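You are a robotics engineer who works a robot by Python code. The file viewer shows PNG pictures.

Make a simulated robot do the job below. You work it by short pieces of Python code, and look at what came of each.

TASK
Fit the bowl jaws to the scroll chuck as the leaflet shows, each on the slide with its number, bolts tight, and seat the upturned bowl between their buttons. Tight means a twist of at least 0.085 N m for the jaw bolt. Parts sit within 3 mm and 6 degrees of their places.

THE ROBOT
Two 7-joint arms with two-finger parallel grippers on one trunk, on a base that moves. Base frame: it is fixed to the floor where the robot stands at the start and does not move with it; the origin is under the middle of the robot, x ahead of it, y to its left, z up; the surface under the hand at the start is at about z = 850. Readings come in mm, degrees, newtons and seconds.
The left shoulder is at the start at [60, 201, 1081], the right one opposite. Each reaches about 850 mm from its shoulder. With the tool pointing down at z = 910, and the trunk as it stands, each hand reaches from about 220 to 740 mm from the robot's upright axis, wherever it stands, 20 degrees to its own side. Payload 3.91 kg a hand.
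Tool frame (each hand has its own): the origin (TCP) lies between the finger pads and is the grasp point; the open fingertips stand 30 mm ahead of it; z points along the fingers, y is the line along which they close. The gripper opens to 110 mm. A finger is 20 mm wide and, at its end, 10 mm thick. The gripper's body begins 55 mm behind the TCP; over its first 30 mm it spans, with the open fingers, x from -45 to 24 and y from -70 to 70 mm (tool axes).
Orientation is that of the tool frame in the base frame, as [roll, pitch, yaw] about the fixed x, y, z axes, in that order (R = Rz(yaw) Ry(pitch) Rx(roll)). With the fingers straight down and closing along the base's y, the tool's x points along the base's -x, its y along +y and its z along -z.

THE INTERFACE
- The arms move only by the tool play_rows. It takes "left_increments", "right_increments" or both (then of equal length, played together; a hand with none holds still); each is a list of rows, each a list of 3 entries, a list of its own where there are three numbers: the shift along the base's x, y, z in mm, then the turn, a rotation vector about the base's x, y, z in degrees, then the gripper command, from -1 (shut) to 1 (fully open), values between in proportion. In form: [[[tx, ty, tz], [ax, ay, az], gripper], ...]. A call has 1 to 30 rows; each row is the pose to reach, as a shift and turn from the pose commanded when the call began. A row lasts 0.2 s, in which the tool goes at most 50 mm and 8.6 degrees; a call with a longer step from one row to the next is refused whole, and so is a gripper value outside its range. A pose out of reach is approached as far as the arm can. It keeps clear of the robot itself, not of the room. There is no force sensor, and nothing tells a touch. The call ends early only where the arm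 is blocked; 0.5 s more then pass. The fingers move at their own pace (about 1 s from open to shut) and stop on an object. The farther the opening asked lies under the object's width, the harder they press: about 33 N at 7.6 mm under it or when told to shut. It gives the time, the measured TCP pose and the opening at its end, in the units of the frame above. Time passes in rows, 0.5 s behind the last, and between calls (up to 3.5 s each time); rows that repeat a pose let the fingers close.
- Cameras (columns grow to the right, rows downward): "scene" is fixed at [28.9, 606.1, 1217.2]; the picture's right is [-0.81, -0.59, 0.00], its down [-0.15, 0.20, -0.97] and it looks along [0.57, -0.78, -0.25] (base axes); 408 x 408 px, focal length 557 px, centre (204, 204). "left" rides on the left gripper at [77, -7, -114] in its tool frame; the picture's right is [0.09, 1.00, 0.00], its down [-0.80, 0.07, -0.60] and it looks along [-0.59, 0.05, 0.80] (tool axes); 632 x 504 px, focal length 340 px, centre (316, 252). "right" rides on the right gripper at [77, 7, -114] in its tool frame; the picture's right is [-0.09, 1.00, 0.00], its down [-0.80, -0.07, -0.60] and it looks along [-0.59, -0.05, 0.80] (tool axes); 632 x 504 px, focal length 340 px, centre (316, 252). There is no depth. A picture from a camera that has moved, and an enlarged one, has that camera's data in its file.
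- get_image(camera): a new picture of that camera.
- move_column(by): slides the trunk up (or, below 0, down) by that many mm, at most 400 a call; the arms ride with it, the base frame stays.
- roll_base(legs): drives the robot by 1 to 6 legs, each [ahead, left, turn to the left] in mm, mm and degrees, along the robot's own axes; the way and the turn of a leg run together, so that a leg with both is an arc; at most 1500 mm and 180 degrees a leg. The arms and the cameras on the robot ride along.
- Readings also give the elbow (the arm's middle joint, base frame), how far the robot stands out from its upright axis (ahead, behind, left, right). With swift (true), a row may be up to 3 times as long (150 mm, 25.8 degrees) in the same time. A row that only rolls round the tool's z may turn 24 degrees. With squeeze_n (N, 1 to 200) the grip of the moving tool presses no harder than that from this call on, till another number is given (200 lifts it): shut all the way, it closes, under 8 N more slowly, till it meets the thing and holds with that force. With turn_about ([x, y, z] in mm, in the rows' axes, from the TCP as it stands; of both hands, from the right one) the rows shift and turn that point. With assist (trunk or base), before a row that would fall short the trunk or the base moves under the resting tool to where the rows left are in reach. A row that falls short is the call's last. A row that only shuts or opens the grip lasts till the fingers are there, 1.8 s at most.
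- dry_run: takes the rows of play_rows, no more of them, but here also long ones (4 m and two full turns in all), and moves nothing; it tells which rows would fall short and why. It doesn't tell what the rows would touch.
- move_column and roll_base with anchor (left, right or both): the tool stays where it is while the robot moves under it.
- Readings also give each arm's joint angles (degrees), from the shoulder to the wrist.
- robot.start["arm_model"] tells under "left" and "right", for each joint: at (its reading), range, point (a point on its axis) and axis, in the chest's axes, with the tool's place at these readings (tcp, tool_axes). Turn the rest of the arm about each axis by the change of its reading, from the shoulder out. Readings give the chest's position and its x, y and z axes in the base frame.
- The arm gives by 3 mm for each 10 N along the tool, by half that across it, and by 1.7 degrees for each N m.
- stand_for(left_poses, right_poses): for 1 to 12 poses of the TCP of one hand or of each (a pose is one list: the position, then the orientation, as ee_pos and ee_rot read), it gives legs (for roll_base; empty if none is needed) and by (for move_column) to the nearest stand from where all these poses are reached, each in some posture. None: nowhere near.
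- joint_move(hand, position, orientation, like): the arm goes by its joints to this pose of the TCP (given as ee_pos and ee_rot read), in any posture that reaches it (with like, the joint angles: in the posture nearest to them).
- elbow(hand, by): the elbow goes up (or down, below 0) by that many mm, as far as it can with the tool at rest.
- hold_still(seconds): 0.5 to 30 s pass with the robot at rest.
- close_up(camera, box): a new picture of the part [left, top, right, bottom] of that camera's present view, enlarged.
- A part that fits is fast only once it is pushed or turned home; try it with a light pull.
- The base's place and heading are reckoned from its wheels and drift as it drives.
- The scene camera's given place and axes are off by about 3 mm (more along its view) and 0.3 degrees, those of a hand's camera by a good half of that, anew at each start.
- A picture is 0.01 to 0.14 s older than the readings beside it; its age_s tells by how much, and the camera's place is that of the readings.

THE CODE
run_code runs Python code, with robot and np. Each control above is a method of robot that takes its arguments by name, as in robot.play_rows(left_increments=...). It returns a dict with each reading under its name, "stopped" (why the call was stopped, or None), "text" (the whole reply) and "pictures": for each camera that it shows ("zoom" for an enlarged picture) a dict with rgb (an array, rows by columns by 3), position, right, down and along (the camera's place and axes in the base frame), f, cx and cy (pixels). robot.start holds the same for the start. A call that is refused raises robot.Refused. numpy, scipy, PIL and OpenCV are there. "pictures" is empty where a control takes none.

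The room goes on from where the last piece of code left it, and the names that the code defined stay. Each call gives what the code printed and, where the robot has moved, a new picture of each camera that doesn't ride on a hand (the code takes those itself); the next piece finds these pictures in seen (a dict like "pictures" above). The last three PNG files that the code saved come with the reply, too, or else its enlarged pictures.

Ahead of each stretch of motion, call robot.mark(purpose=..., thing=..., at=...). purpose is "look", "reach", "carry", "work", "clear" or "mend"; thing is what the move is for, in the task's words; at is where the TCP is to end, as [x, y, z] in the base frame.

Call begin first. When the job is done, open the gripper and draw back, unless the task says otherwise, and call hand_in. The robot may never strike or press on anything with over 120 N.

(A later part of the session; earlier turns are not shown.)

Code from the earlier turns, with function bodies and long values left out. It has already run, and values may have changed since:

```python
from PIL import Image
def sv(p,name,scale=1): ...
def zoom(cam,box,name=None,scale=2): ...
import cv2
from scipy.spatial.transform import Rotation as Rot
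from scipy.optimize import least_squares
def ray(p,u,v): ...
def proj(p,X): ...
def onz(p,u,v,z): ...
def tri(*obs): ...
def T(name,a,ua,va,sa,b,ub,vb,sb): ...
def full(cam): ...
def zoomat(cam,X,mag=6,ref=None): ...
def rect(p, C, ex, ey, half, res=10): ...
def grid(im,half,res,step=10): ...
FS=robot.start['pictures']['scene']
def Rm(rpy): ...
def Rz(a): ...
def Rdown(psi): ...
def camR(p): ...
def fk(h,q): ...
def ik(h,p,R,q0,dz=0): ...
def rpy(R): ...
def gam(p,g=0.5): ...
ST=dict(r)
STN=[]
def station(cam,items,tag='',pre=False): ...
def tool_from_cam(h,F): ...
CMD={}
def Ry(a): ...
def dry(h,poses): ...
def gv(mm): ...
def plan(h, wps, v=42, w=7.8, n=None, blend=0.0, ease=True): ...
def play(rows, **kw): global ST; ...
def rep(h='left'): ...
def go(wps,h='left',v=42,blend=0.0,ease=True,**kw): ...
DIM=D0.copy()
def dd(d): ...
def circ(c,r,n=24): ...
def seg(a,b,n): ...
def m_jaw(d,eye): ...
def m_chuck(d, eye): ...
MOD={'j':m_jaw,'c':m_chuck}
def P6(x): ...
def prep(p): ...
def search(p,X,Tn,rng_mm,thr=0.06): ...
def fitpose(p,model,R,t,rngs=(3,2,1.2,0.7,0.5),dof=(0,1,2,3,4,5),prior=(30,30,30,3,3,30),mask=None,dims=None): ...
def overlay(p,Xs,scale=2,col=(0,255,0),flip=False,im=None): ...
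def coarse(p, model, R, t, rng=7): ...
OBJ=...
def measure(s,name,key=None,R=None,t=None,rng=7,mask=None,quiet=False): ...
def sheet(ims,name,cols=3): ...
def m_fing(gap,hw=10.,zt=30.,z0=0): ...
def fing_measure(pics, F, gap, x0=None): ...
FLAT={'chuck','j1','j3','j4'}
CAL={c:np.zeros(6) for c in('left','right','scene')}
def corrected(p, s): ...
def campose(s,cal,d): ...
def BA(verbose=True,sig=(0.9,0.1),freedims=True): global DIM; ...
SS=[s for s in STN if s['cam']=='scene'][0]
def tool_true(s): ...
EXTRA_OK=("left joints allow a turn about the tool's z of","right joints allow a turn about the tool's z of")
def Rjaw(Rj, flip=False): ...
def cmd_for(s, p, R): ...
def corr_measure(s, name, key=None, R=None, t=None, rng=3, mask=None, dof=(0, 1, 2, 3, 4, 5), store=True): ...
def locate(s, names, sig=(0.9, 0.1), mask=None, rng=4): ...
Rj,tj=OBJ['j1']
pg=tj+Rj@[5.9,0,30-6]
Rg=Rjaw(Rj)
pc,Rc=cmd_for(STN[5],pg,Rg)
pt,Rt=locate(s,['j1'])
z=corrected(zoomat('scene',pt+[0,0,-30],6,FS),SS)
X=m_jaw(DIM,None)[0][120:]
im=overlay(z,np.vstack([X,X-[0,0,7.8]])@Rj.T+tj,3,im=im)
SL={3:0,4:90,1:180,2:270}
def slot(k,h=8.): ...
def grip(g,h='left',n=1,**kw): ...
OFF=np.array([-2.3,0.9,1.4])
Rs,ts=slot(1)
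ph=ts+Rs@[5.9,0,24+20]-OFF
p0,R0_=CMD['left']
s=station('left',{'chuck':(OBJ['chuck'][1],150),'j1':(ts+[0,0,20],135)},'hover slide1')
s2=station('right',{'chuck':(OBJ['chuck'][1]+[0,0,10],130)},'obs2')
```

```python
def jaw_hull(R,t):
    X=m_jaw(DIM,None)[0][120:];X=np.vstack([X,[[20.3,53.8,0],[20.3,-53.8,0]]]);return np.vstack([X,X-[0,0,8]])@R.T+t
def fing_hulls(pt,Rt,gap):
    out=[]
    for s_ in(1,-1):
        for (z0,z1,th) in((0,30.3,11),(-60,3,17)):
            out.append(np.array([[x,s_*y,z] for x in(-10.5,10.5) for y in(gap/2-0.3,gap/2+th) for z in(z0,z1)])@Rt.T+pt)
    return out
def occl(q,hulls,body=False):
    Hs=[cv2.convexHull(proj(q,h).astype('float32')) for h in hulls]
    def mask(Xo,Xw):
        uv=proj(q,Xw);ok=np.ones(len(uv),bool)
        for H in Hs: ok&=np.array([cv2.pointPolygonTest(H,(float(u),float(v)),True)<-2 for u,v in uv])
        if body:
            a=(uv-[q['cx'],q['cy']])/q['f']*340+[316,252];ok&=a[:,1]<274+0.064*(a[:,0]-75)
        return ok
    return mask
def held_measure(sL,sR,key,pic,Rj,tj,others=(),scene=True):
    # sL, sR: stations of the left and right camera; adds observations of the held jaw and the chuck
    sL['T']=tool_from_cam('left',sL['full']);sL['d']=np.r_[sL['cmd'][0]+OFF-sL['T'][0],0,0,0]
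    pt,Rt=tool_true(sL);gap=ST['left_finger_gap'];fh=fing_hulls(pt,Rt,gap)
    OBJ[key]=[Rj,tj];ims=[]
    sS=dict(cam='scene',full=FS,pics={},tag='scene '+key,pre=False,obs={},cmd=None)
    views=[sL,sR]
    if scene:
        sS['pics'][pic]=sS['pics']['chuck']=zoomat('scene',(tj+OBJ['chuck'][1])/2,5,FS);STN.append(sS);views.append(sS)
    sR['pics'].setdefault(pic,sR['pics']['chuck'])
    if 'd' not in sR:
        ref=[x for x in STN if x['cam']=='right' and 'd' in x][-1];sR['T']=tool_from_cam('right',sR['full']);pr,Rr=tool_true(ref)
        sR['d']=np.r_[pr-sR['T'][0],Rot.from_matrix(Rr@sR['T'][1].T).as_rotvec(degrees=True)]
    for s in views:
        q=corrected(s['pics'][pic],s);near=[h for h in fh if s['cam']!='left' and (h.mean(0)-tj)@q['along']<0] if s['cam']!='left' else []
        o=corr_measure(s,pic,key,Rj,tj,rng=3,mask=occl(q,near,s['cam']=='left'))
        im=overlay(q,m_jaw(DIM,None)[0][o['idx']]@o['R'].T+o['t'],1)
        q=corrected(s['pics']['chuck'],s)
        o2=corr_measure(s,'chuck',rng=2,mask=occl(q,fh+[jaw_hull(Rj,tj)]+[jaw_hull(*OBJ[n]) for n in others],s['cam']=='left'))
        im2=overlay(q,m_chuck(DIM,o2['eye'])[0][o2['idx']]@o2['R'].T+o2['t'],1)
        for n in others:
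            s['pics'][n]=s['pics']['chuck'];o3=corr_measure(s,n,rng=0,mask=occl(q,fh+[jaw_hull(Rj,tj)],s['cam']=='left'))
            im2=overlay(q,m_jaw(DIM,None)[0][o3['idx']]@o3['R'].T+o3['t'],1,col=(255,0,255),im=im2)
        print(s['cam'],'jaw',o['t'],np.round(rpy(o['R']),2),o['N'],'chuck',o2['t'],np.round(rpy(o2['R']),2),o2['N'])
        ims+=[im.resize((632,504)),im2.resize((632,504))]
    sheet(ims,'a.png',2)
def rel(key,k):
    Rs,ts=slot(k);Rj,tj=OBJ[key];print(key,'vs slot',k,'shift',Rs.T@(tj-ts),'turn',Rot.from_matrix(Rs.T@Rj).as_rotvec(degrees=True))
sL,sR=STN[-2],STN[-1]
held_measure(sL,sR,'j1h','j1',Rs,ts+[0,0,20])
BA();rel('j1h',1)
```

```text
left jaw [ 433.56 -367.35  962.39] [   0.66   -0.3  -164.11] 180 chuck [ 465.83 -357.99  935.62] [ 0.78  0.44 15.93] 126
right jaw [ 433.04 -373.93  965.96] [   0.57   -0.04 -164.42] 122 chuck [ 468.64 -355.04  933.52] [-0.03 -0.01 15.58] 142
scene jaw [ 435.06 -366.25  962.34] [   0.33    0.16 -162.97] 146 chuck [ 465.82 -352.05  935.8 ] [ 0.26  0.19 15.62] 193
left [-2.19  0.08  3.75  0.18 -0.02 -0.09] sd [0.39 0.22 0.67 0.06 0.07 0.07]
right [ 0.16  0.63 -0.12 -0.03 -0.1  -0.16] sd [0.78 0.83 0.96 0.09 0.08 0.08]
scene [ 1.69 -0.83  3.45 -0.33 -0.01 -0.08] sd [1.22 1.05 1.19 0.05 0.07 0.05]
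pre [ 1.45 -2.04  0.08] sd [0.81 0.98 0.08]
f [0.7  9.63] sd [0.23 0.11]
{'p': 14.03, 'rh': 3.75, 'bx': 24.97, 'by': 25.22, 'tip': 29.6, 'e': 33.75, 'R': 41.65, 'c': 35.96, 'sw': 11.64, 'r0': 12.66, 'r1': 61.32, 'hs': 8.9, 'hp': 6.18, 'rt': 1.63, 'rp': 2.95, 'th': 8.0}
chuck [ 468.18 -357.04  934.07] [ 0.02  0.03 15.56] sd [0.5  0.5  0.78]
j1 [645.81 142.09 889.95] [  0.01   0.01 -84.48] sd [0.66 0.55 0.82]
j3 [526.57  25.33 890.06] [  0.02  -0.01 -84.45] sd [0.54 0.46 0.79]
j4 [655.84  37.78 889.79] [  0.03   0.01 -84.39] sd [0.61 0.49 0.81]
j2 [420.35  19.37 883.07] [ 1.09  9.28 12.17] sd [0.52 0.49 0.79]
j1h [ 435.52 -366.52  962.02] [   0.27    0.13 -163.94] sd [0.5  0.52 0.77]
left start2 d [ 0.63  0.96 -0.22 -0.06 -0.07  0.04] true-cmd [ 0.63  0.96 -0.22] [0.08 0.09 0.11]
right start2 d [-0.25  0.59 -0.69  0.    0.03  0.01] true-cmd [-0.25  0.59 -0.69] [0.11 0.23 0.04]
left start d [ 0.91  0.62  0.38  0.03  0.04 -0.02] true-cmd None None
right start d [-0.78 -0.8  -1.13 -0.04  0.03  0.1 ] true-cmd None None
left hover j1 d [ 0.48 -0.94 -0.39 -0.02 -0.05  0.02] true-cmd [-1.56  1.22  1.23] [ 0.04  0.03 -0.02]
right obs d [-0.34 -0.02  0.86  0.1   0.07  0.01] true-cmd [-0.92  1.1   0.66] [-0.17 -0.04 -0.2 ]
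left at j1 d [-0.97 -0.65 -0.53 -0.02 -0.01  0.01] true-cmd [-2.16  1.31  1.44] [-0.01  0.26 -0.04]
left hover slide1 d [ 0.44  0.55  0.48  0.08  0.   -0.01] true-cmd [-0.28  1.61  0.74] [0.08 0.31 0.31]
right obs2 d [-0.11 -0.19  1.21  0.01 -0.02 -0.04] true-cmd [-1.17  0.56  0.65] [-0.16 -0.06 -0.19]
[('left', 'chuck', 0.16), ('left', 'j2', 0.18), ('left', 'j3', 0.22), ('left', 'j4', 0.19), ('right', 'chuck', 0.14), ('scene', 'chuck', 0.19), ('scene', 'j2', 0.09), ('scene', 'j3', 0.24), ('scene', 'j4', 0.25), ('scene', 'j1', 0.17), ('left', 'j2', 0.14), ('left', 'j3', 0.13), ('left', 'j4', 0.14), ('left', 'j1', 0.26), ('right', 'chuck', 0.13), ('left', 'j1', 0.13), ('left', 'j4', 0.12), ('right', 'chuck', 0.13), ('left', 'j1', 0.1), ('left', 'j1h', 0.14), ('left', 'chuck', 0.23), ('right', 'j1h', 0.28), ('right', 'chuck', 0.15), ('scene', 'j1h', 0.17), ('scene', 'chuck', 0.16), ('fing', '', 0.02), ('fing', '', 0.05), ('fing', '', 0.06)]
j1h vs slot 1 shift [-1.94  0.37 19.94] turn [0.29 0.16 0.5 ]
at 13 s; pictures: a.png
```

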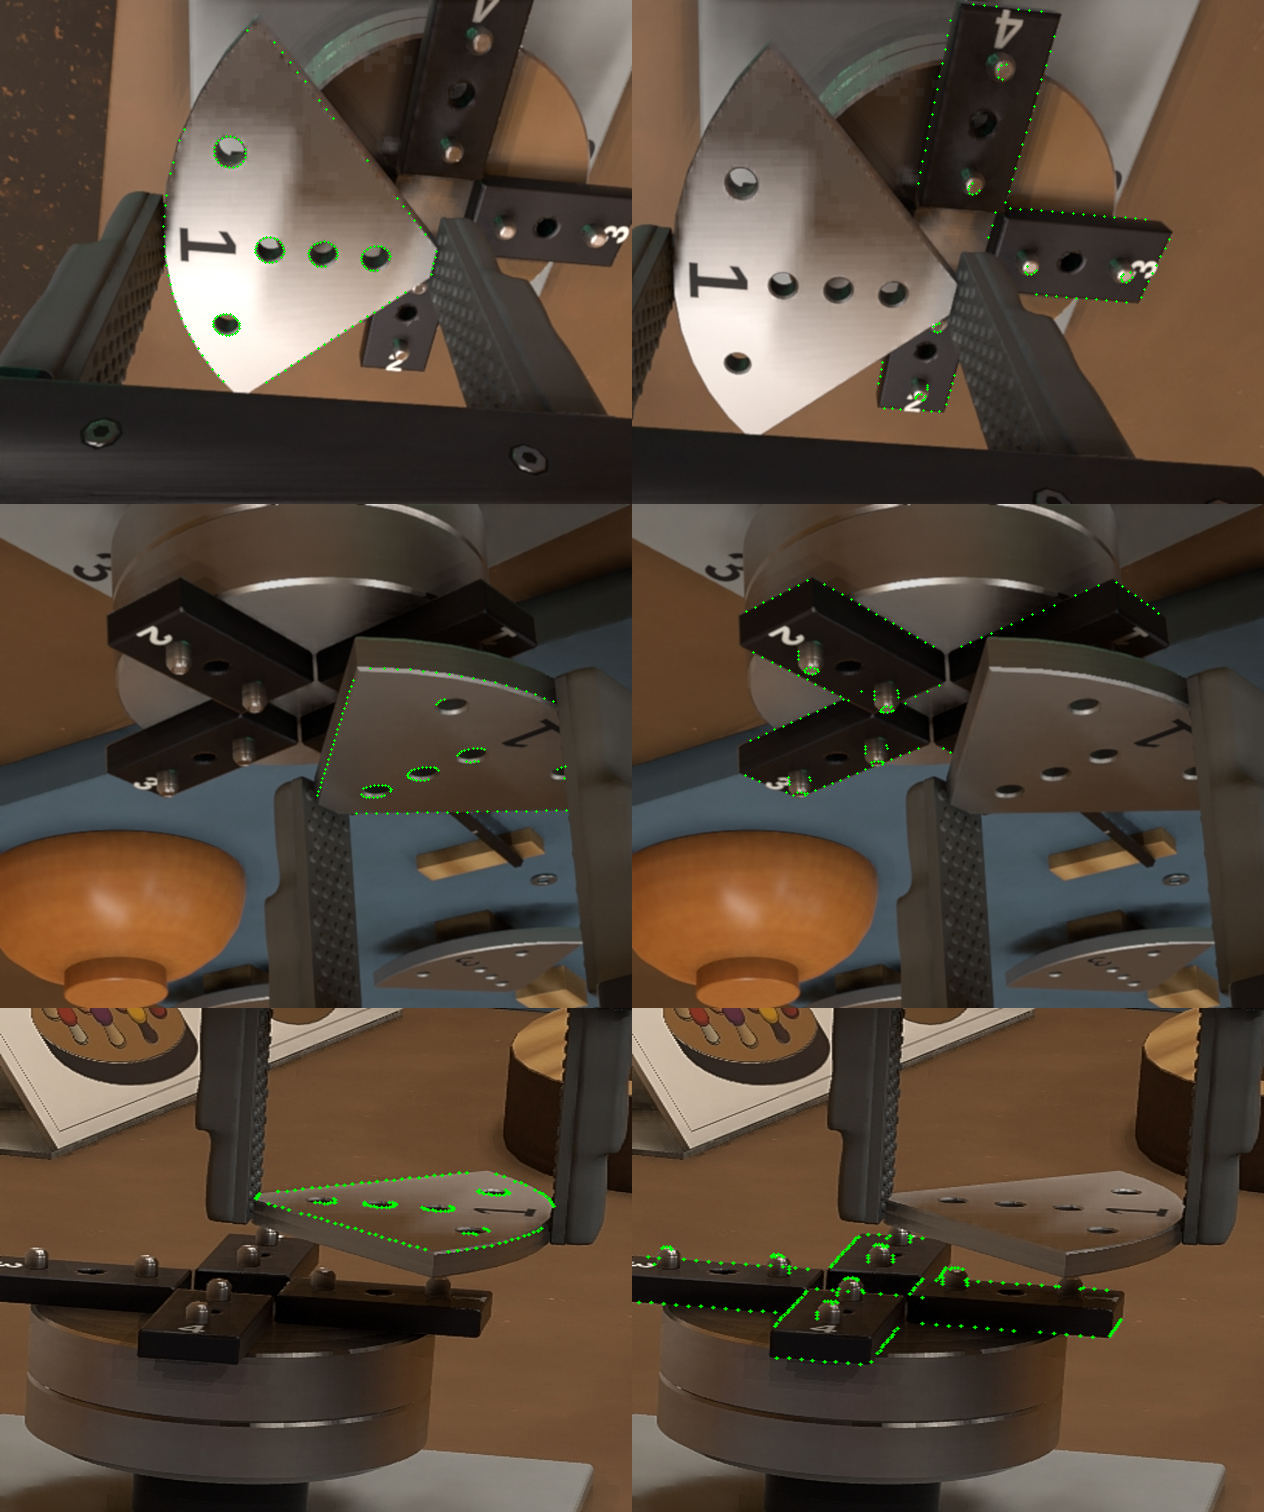

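```python
_cm=corr_measure
def corr_measure(s,name,key=None,R=None,t=None,rng=3,mask=None,dof=(0,1,2,3,4,5),store=True):
    o=_cm(s,name,key,R,t,rng,mask,dof,store);o['mask']=mask;return o
def reassoc(stns=None,rg=0.6):
    for s in stns or STN:
        for n,o in s['obs'].items():
            q=corrected(o['pic'],s);R,t=OBJ[n];eye=R.T@(q['position']-t);X,Tn=o['model'](DIM,eye)
            m,nn,sc,ok,b=search(q,X@R.T+t,Tn@R.T,rg)
            if o.get('mask'): ok&=o['mask'](X,X@R.T+t)
            r=((proj(q,X@R.T+t)-m)*nn).sum(1)/sc;ok&=np.abs(r)<0.45
            o.update(eye=eye,idx=np.where(ok)[0],m=m[ok],n=nn[ok],sc=sc[ok],N=int(ok.sum()));o.pop('J',None)
for i in range(2): reassoc();BA(False);rel('j1h',1)
def delta_cmd(key,k,h):
    # rigid move of the commanded pose that takes the held jaw to h above its seat
    Rs,ts=slot(k);Rj,tj=OBJ[key];Q=Rs@Rj.T;pt,Rt=tool_true(sL)
    pn=ts+[0,0,h]+Q@(pt-tj);return cmd_for(sL,pn,Q@Rt)
pa,Ra=delta_cmd('j1h',1,10);pb,_=delta_cmd('j1h',1,0)
print(pa,pb,CMD['left'][0],CAL['left'])
go([(pa,Ra,None,6),(pb+[0,0,4],Ra,None,3)])
sL=station('left',{'chuck':(OBJ['chuck'][1],150),'j1':(ts+[0,0,4],135)},'slide1 4mm')
sR=station('right',{'chuck':(OBJ['chuck'][1]+[0,0,10],130)},'obs3')
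held_measure(sL,sR,'j1h2','j1',Rs,ts+[0,0,4]);BA(False);reassoc(STN[-3:]);BA(False);rel('j1h2',1)
```

```text
j1h vs slot 1 shift [-1.98  0.31 20.  ] turn [0.36 0.04 0.51]
j1h vs slot 1 shift [-2.03  0.25 20.  ] turn [ 0.35 -0.01  0.5 ]
[ 427.94 -369.4   974.99] [ 427.94 -369.4   964.99] [ 429.95 -369.01  984.99] [-2.04  0.12  3.98  0.2  -0.12 -0.1 ]
left t 14.7 cmd [ 427.94 -369.4   968.99] cam-tcp [-2.24  1.44  1.64] rot [ 0.01 -0.28  0.32] read [-1.74  1.4   0.91] gap 71.3 q [-46.0, 58.8, 8.9, 76.4, -22.7, 63.4, -9.6] trunk [-525.0, 65.0]
left jaw [ 431.72 -367.48  946.94] [   0.25    0.67 -164.68] 193 chuck [ 466.51 -358.44  933.87] [ 0.38  0.04 15.81] 114
right jaw [ 430.57 -375.79  952.14] [   0.16    0.27 -164.9 ] 126 chuck [ 468.91 -355.56  933.36] [ 0.07 -0.12 15.61] 149
scene jaw [ 433.61 -366.78  947.13] [   0.59    0.6  -164.77] 148 chuck [ 467.19 -354.74  934.91] [ 0.05  0.12 15.44] 135
j1h2 vs slot 1 shift [ 0.08 -0.48  5.07] turn [ 0.39  0.6  -0.29]
at 15 s; pictures: scene, a.png
```

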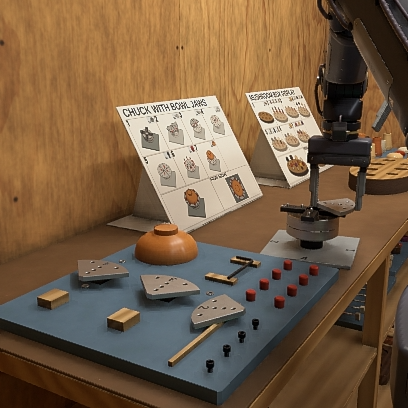

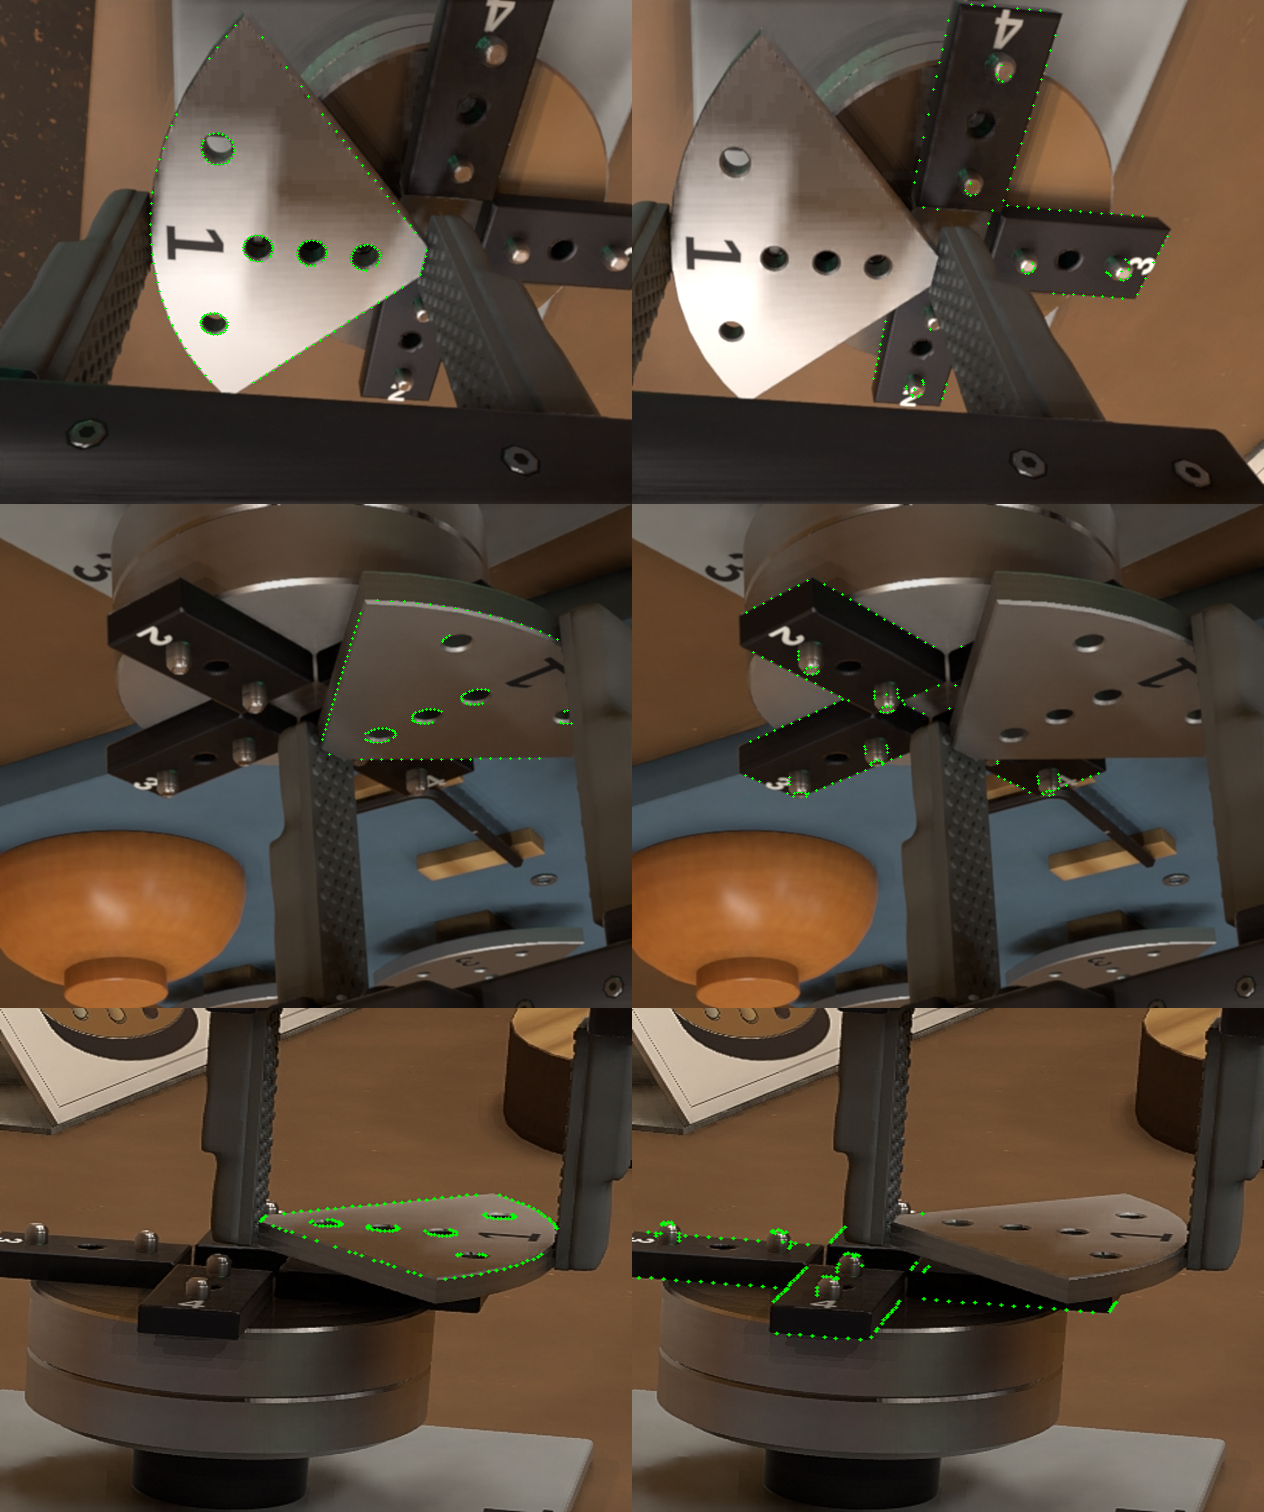

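```python
Rs,ts=slot(1);e=OBJ['j1h2'][1]-ts;p0,R0_=CMD['left']
p1=p0-[e[0],e[1],0]
go([(p1-[0,0,1],R0_,None,1.5),(p1-[0,0,e[2]+0.6],R0_,None,2)])
sL=station('left',{'chuck':(OBJ['chuck'][1],150),'j1':(ts,135)},'slide1 0mm')
sR=station('right',{'chuck':(OBJ['chuck'][1]+[0,0,10],130)},'obs4')
held_measure(sL,sR,'j1s','j1',Rs,ts);BA(False);reassoc(STN[-3:]);BA(False);rel('j1s',1)
for s in STN:
    if s['cam']=='left' and s['cmd'] is not None:
        pt,Rt=tool_true(s);print(s['tag'],pt-s['cmd'][0],Rot.from_matrix(Rt@s['cmd'][1].T).as_rotvec(degrees=True),s['d'])
```

```text
left t 15.9 cmd [ 428.14 -369.85  963.32] cam-tcp [-1.28  0.9   1.97] rot [ 0.01 -0.18  0.37] read [-1.74  0.95  2.38] gap 71.3 q [-46.0, 59.4, 8.8, 76.4, -22.8, 62.9, -9.5] trunk [-525.0, 65.0]
left jaw [ 431.88 -367.84  941.34] [   0.17    0.63 -164.62] 192 chuck [ 466.76 -358.08  932.52] [ 0.61 -0.51 15.8 ] 122
right jaw [ 431.91 -371.47  944.22] [  -0.34    0.61 -164.47] 132 chuck [ 468.43 -356.35  933.44] [-0.05 -0.12 15.56] 151
scene jaw [ 432.4  -365.29  942.7 ] [   0.4     0.67 -164.78] 143 chuck [ 466.04 -353.12  935.35] [ 0.1   0.14 15.44] 118
j1s vs slot 1 shift [0.23 0.26 0.07] turn [ 0.31  0.7  -0.29]
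start2 [ 0.16  0.5  -0.35] [0.11 0.08 0.16] [ 0.16  0.5  -0.35 -0.02 -0.08  0.09]
hover j1 [-1.59  1.34  1.4 ] [ 0.    0.05 -0.  ] [ 0.44 -0.82 -0.22 -0.06 -0.02  0.04]
at j1 [-2.05  1.4   1.44] [-0.01  0.26 -0.04] [-0.86 -0.56 -0.52 -0.03 -0.01  0.01]
hover slide1 [-0.42  1.29  0.58] [0.06 0.29 0.32] [ 0.3   0.23  0.32  0.07 -0.02  0.  ]
slide1 4mm [-0.93  1.83  1.63] [ 0.02 -0.27  0.29] [ 1.31  0.39 -0.    0.01  0.   -0.03]
slide1 0mm [-1.02  1.49  2.28] [ 0.02 -0.2   0.31] [ 0.26  0.6   0.31  0.01 -0.02 -0.06]
at 16 s; pictures: scene, a.png
```

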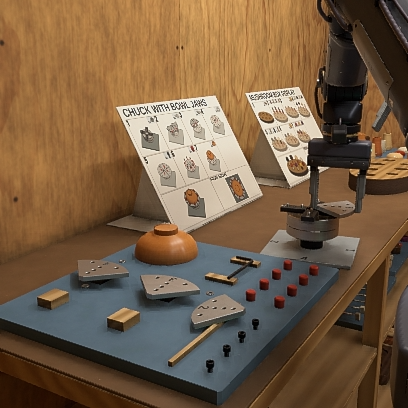

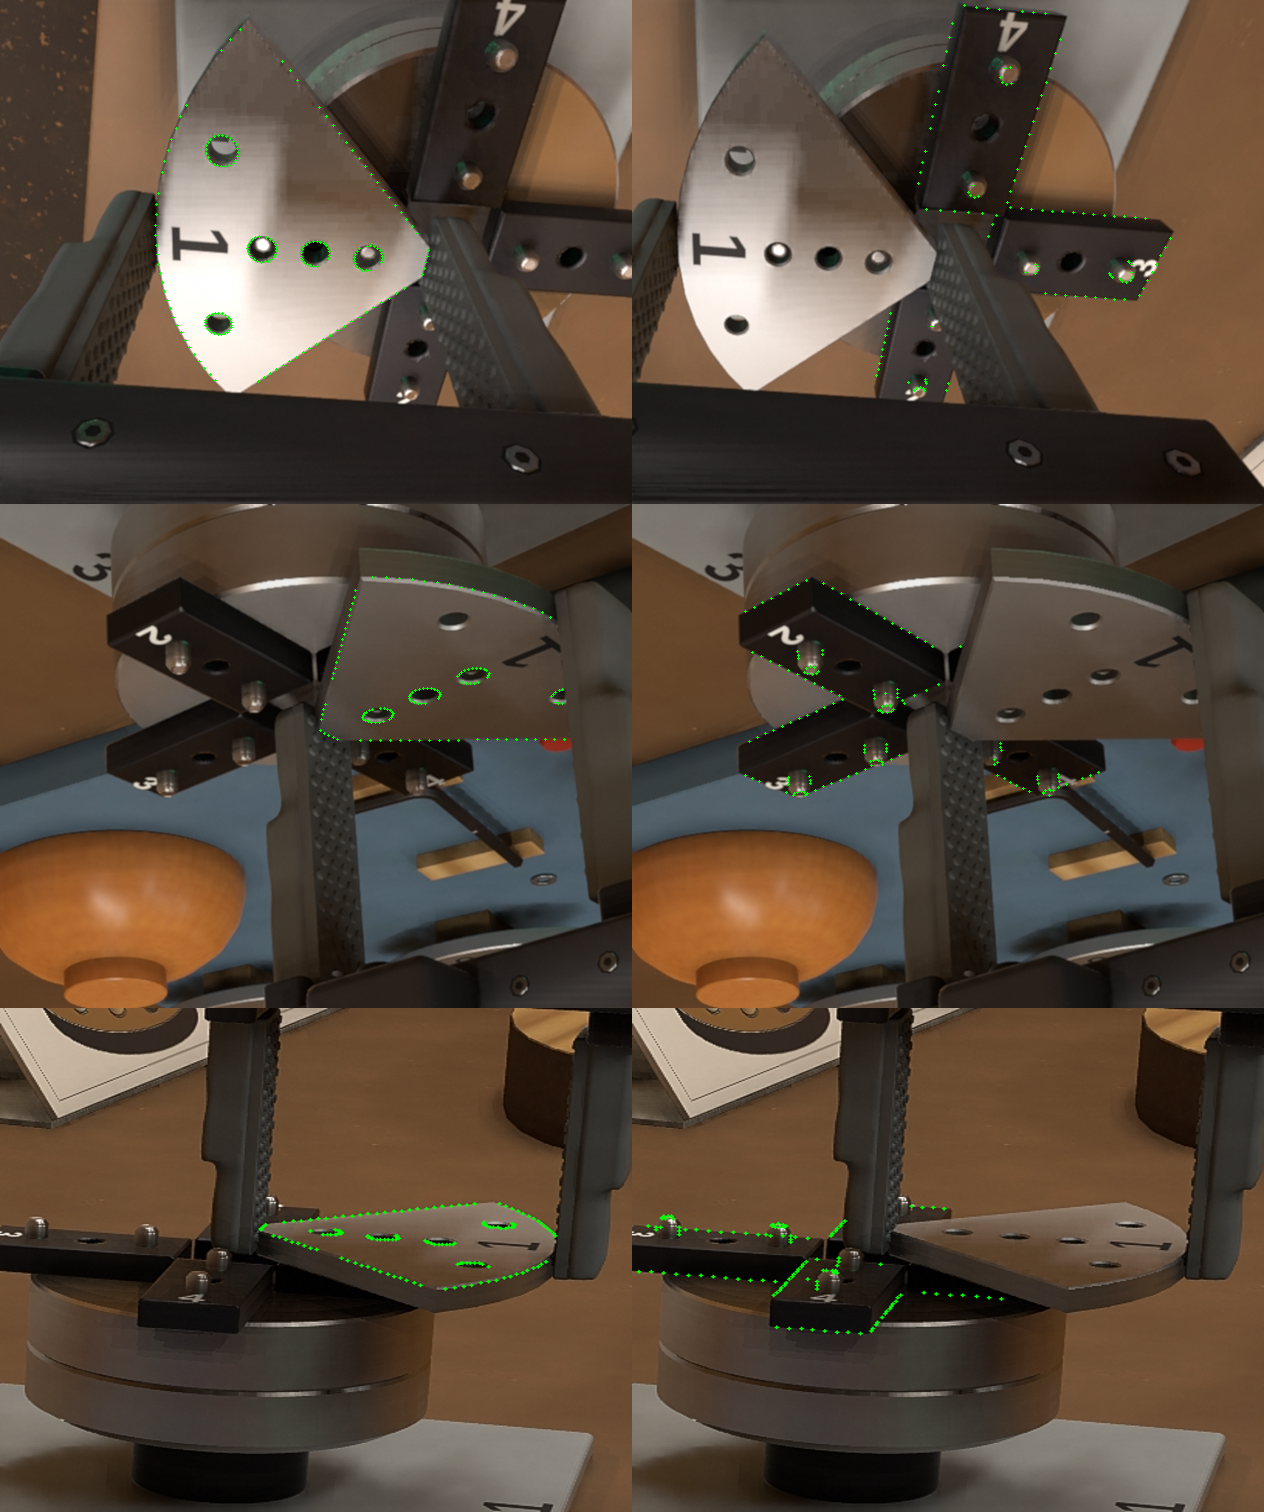

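```python
OFF=np.array([-1.3,1.4,1.4])
Rj,tj=OBJ['j2'];Rg=Rjaw(Rj,True);pg=tj+Rj@[5.9,5,30-4.5]
print(pg,rpy(Rg))
ph=pg+Rj@[0,0,30]-OFF
p0,R0_=CMD['left']
print(dry('left',[(p0+[0,0,35],R0_),(ph+[0,0,50],Rg),(ph,Rg)]))
robot.mark(purpose='work',thing='bowl jaw 1',at=(p0-[0,0,1.5]).tolist())
play({'left':[(p0-[0,0,1.5],R0_,-1),(p0-[0,0,1.5],R0_,-1),(p0+[0,0,0.3],R0_,-1)]})
robot.mark(purpose='clear',thing='bowl jaw 1',at=(p0+[0,0,30]).tolist())
grip(gv(80))
robot.mark(purpose='reach',thing='bowl jaw 2',at=pg.tolist())
go([(p0+[0,0,35],R0_,None,18),(ph+[0,0,50],Rg),(ph,Rg,None,20)],blend=1)
sL=station('left',{'j2':(tj+Rj@[5,0,0],135),'bolts':([366,60,880],110)},'hover j2');pt,Rt=locate(sL,['j2'])
sR=station('right',{'chuck':(OBJ['chuck'][1]+[0,0,10],140)},'obs5')
sv(sL['full'],'a.png',2);Image.fromarray(sR['pics']['chuck']['rgb']).rotate(180).resize((1264,1008)).save('b.png')
```

```text
[429.02  25.74 907.31] [-170.75749183389945, -1.0101959538500367, 102.08500314974238]
every row is in reach
gap 80.2 t 17.6
left t 21.1 cmd [435.14  24.84 935.52] cam-tcp [-1.    1.22  2.6 ] rot [0.37 0.12 0.32] read [-0.84  1.36  0.88] gap 80.2 q [-0.3, 28.5, 2.0, 111.6, -24.7, 53.3, -56.6] trunk [-525.0, 65.0]
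located hover j2 d [-0.05  0.22  3.06 -0.01 -0.   -0.02] N [29] rms 0.192 | true [434.11  26.28 941.28] true-cmd [-1.03  1.44  5.76] [0.36 0.11 0.31]
at 22 s; pictures: scene, a.png, b.png
```

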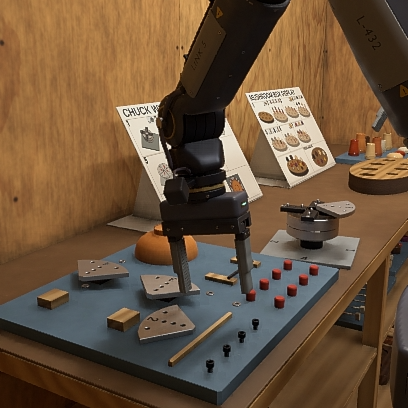

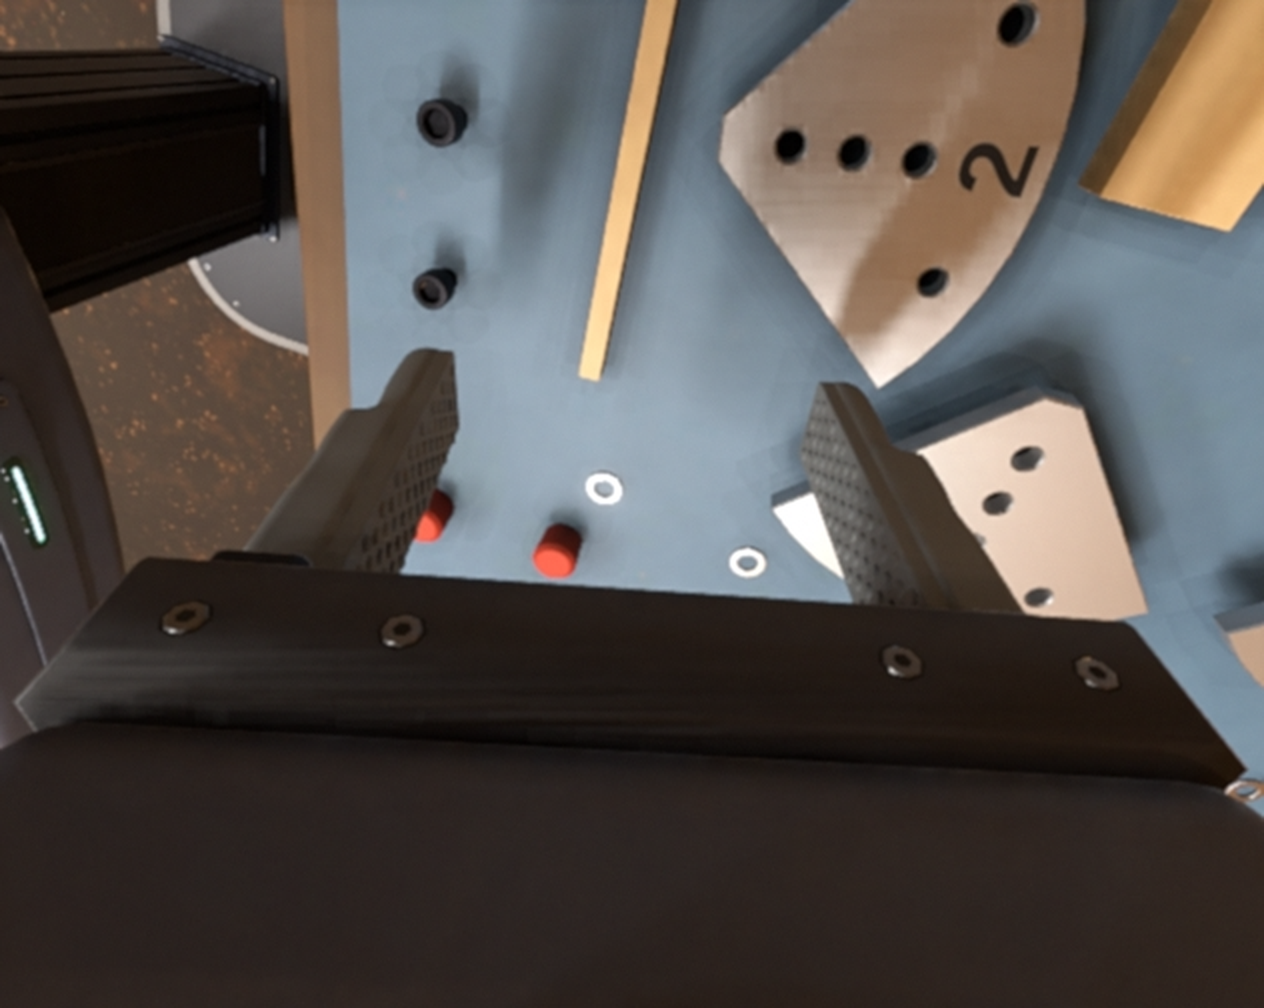

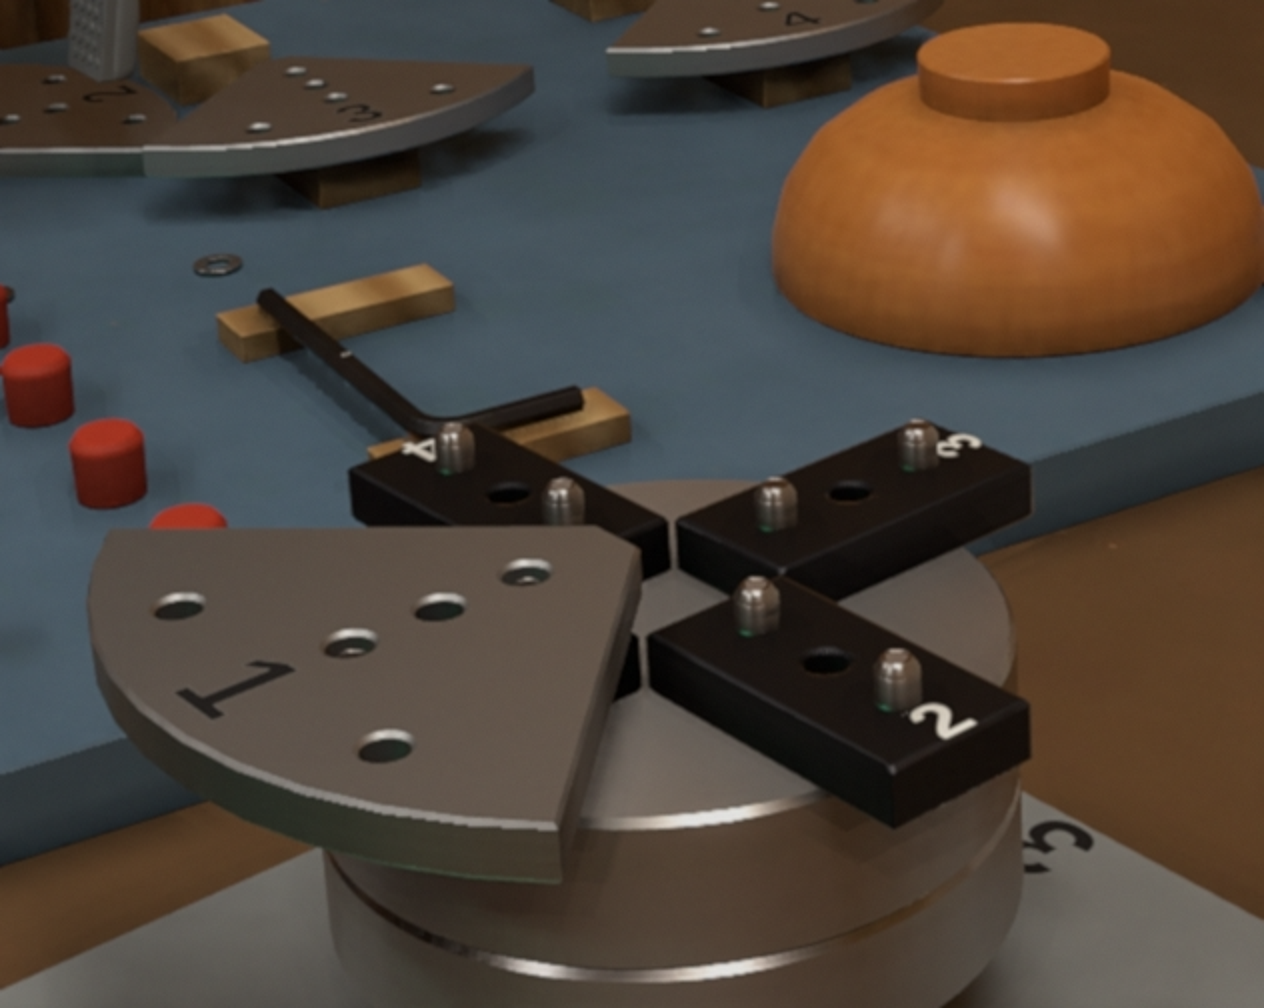

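```python
sL['obs']={};sL['d']=np.zeros(6)
q=corrected(sL['full'],sL)
a=[onz(q,u/2,v/2,876) for u,v in((790,146),(853,152),(918,160))];print(a)
ang=np.degrees(np.arctan2(*(a[2]-a[0])[1::-1]));OBJ['j2b']=[Rz(ang),a[1]]
sL['pics']['j2b']=zoomat('left',a[1]+[5,0,0],2,sL['full']);sL['pics']['j3']=zoomat('left',OBJ['j3'][1],2.2,sL['full'])
pt,Rt=tool_true(sL);fh=fing_hulls(pt,Rt,80)
o=corr_measure(sL,'j2b',rng=3);print(o['t'],rpy(o['R']),o['N'])
o=corr_measure(sL,'j3',rng=3,mask=occl(corrected(sL['pics']['j3'],sL),fh,True));print(o['t'],rpy(o['R']),o['N'])
sS=dict(cam='scene',full=FS,pics={'j2b':zoomat('scene',a[1],4.5,FS),'j1s':zoomat('scene',OBJ['j1s'][1],5.5,FS)},tag='scene j2b',pre=False,obs={},cmd=None);STN.append(sS)
o=corr_measure(sS,'j2b',rng=4);print(o['t'],rpy(o['R']),o['N'])
# seated jaw 1 after release
OBJ['j1f']=list(slot(1));corr_measure(sS,'j1s','j1f',rng=2)
ref=[x for x in STN if x['cam']=='right' and 'd' in x][-1]
def rinit(sR):
    ref=[x for x in STN if x['cam']=='right' and 'd' in x and x is not sR][-1];sR['T']=tool_from_cam('right',sR['full']);pr,Rr=tool_true(ref)
    sR['d']=np.r_[pr-sR['T'][0],Rot.from_matrix(Rr@sR['T'][1].T).as_rotvec(degrees=True)]
rinit(sR);sR['pics']['j1f']=sR['pics']['chuck'];corr_measure(sR,'j1f',rng=2);corr_measure(sR,'chuck',rng=2,mask=occl(corrected(sR['pics']['chuck'],sR),[jaw_hull(*OBJ['j1f'])]))
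BA(False);reassoc(STN[-3:]);BA(False);rel('j1f',1)
print(OBJ['j2b'][1],rpy(OBJ['j2b'][0]),sL['d'],tool_true(sL)[0]-sL['cmd'][0])
R,t=OBJ['j2b'];X=m_jaw(DIM,None)[0]@R.T+t
overlay(corrected(sL['pics']['j2b'],sL),X).save('a.png');overlay(corrected(sS['pics']['j2b'],sS),X,3).save('b.png')
```

```text
[array([442.25,  82.64, 876.  ]), array([455.7 ,  85.98, 876.  ]), array([469.52,  89.06, 876.  ])]
[456.12  86.32 879.57] [-0.15468261214127876, 4.1971827468980605, 13.225885789518856] 132
[526.16  26.19 891.61] [-0.19895485050893957, 0.29701402956695155, -84.7677868641926] 99
[452.87  88.04 878.53] [-0.26631662322558086, -0.30903192897130116, 13.918017805898073] 164
j1f vs slot 1 shift [0.2  0.04 0.12] turn [-0.11  0.1  -0.31]
[455.82  85.31 876.6 ] [-0.42341194410823507, 0.14284191752757586, 13.587508320205332] [-0.06 -0.53 -0.37  0.    0.01  0.11] [-1.04  0.69  2.34]
at 22 s; pictures: a.png, b.png
```

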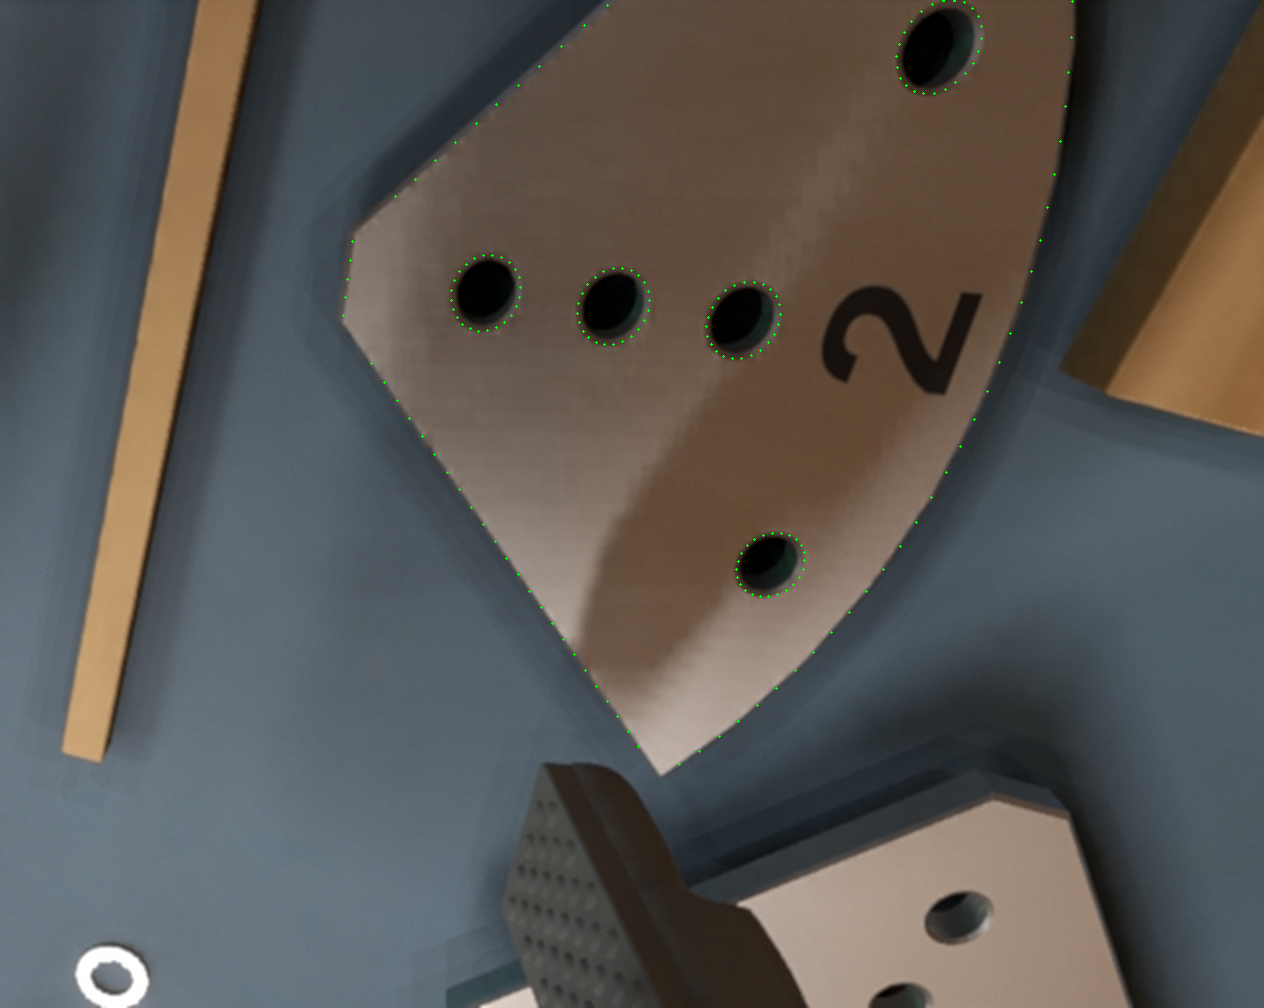

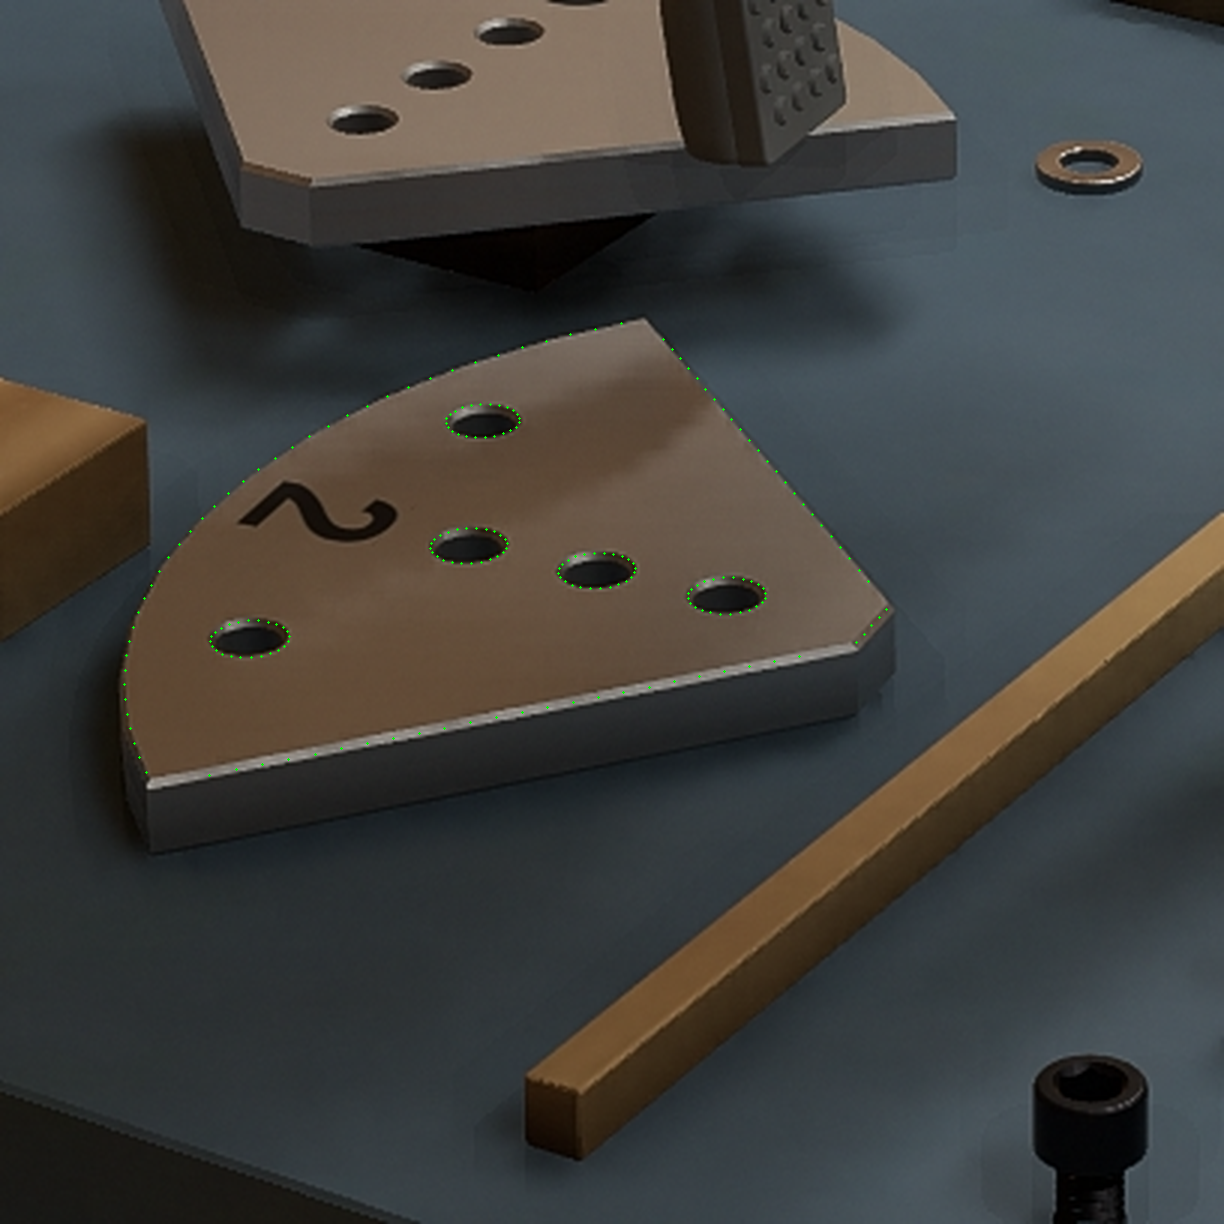

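```python
FLAT|={'j2b'};OBJ['j2b'][0]=Rz(13.59);BA(False)
R,t=OBJ['j2b'];print(t,rpy(R))
q=corrected(sL['pics']['j2b'],sL)
for n,uv,z in [('block foot corner',(1060,368),868.3),('block top corner',(1106,393),882.2),('block foot far',(1264,10),868.3),('stick',(252,0),875),('stick',(190,300),875),('stick end',(102,760),875)]:
    X=onz(q,uv[0]/2,uv[1]/2,z);print(n,X,R.T@(X-t))
qs=corrected(sS['pics']['j2b'],sS)
print(onz(qs,148/3,545/3,868.3),onz(qs,580/3,1158/3,868.3),onz(qs,582/3,1092/3,875))
grid(rect(corrected(sL['full'],sL),t+[0,0,0],R[:,0],R[:,1],70,7),70,7).save('a.png')
```

```text
[455.76  85.34 876.8 ] [-0.01504031464841721, 0.0004923242727262523, 13.596131728809603]
block foot corner [506.02  95.12 868.3 ] [51.14 -2.31 -8.5 ]
block top corner [505.8   94.85 882.2 ] [50.87 -2.53  5.4 ]
block foot far [503.16 128.36 868.3 ] [56.18 30.67 -8.49]
stick [408.16  98.89 875.  ] [-43.08  24.36  -1.79]
stick [410.8  70.4 875. ] [-47.21  -3.96  -1.8 ]
stick end [417.27  11.21 875.  ] [-54.84 -63.01  -1.81]
[506.67  94.86 868.3 ] [398.51 158.34 868.3 ] [397.94 158.61 875.  ]
at 22 s; pictures: a.png
```

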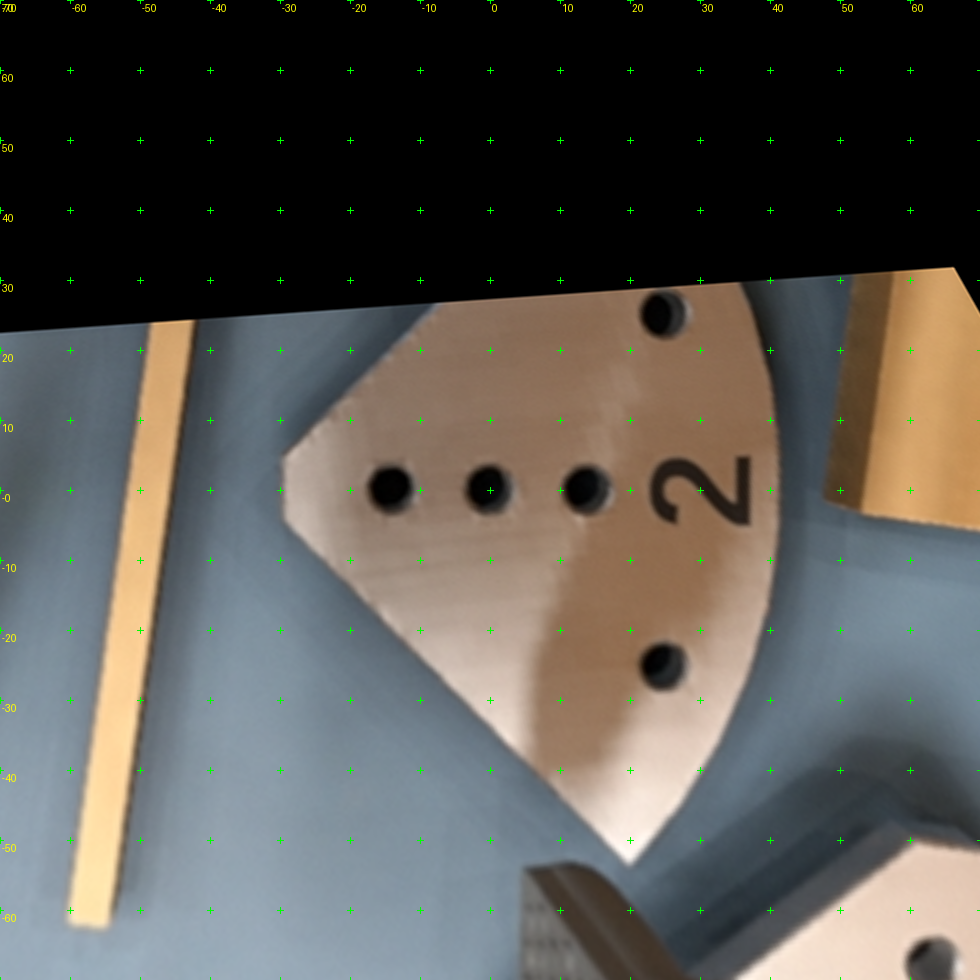

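```python
Rj,tj=OBJ['j2b'];tj=np.r_[tj[:2],876.5];Ru=Rj@Rz(-15);Rg=Rjaw(Ru,True)
pg=tj+Rj@[-36,0,0]+Ru@[41.7,7,24]
pc=pg-np.array([-1.1,0.9,2.0])
robot.mark(purpose='reach',thing='bowl jaw 2',at=pg.tolist())
go([(pc+[0,0,34],Rg,gv(78.5),30),(pc+[0,0,16],Rg,None,12)],blend=0.6)
sL=station('left',{'j2b':(tj+Rj@[5,0,0],150)},'hover j2b')
pt,Rt=locate(sL,['j2b'],mask=None)
print(Ru.T@(pt-pg),Rot.from_matrix(Rt@Rg.T).as_rotvec(degrees=True))
q=corrected(sL['pics']['j2b'],sL)
fp=[]
for sg in(1,-1):
    c=[[-10,sg*39.2],[10,sg*39.2],[10,sg*49.9],[-10,sg*49.9]]
    for i in range(4): fp.append(seg([*c[i],0],[*c[(i+1)%4],0],10)[0])
fp=np.vstack(fp)@Rg.T+np.r_[pg[:2],875.5]
overlay(q,fp).save('a.png')
```

```text
left t 23.1 cmd [463.73  81.96 914.5 ] cam-tcp [0.12 1.48 1.26] rot [0.1  0.23 0.22] read [-0.13  1.44  0.9 ] gap 79.1 q [8.5, 28.1, 1.5, 111.8, -31.7, 42.1, -74.3] trunk [-525.0, 65.0]
located hover j2b d [-1.58 -0.34  0.63  0.01 -0.01  0.08] N [188] rms 0.141 | true [462.27  83.1  916.4 ] true-cmd [-1.46  1.14  1.89] [0.11 0.22 0.3 ]
[-0.36  0.22 15.89] [0.11 0.22 0.3 ]
at 23 s; pictures: scene, a.png
```

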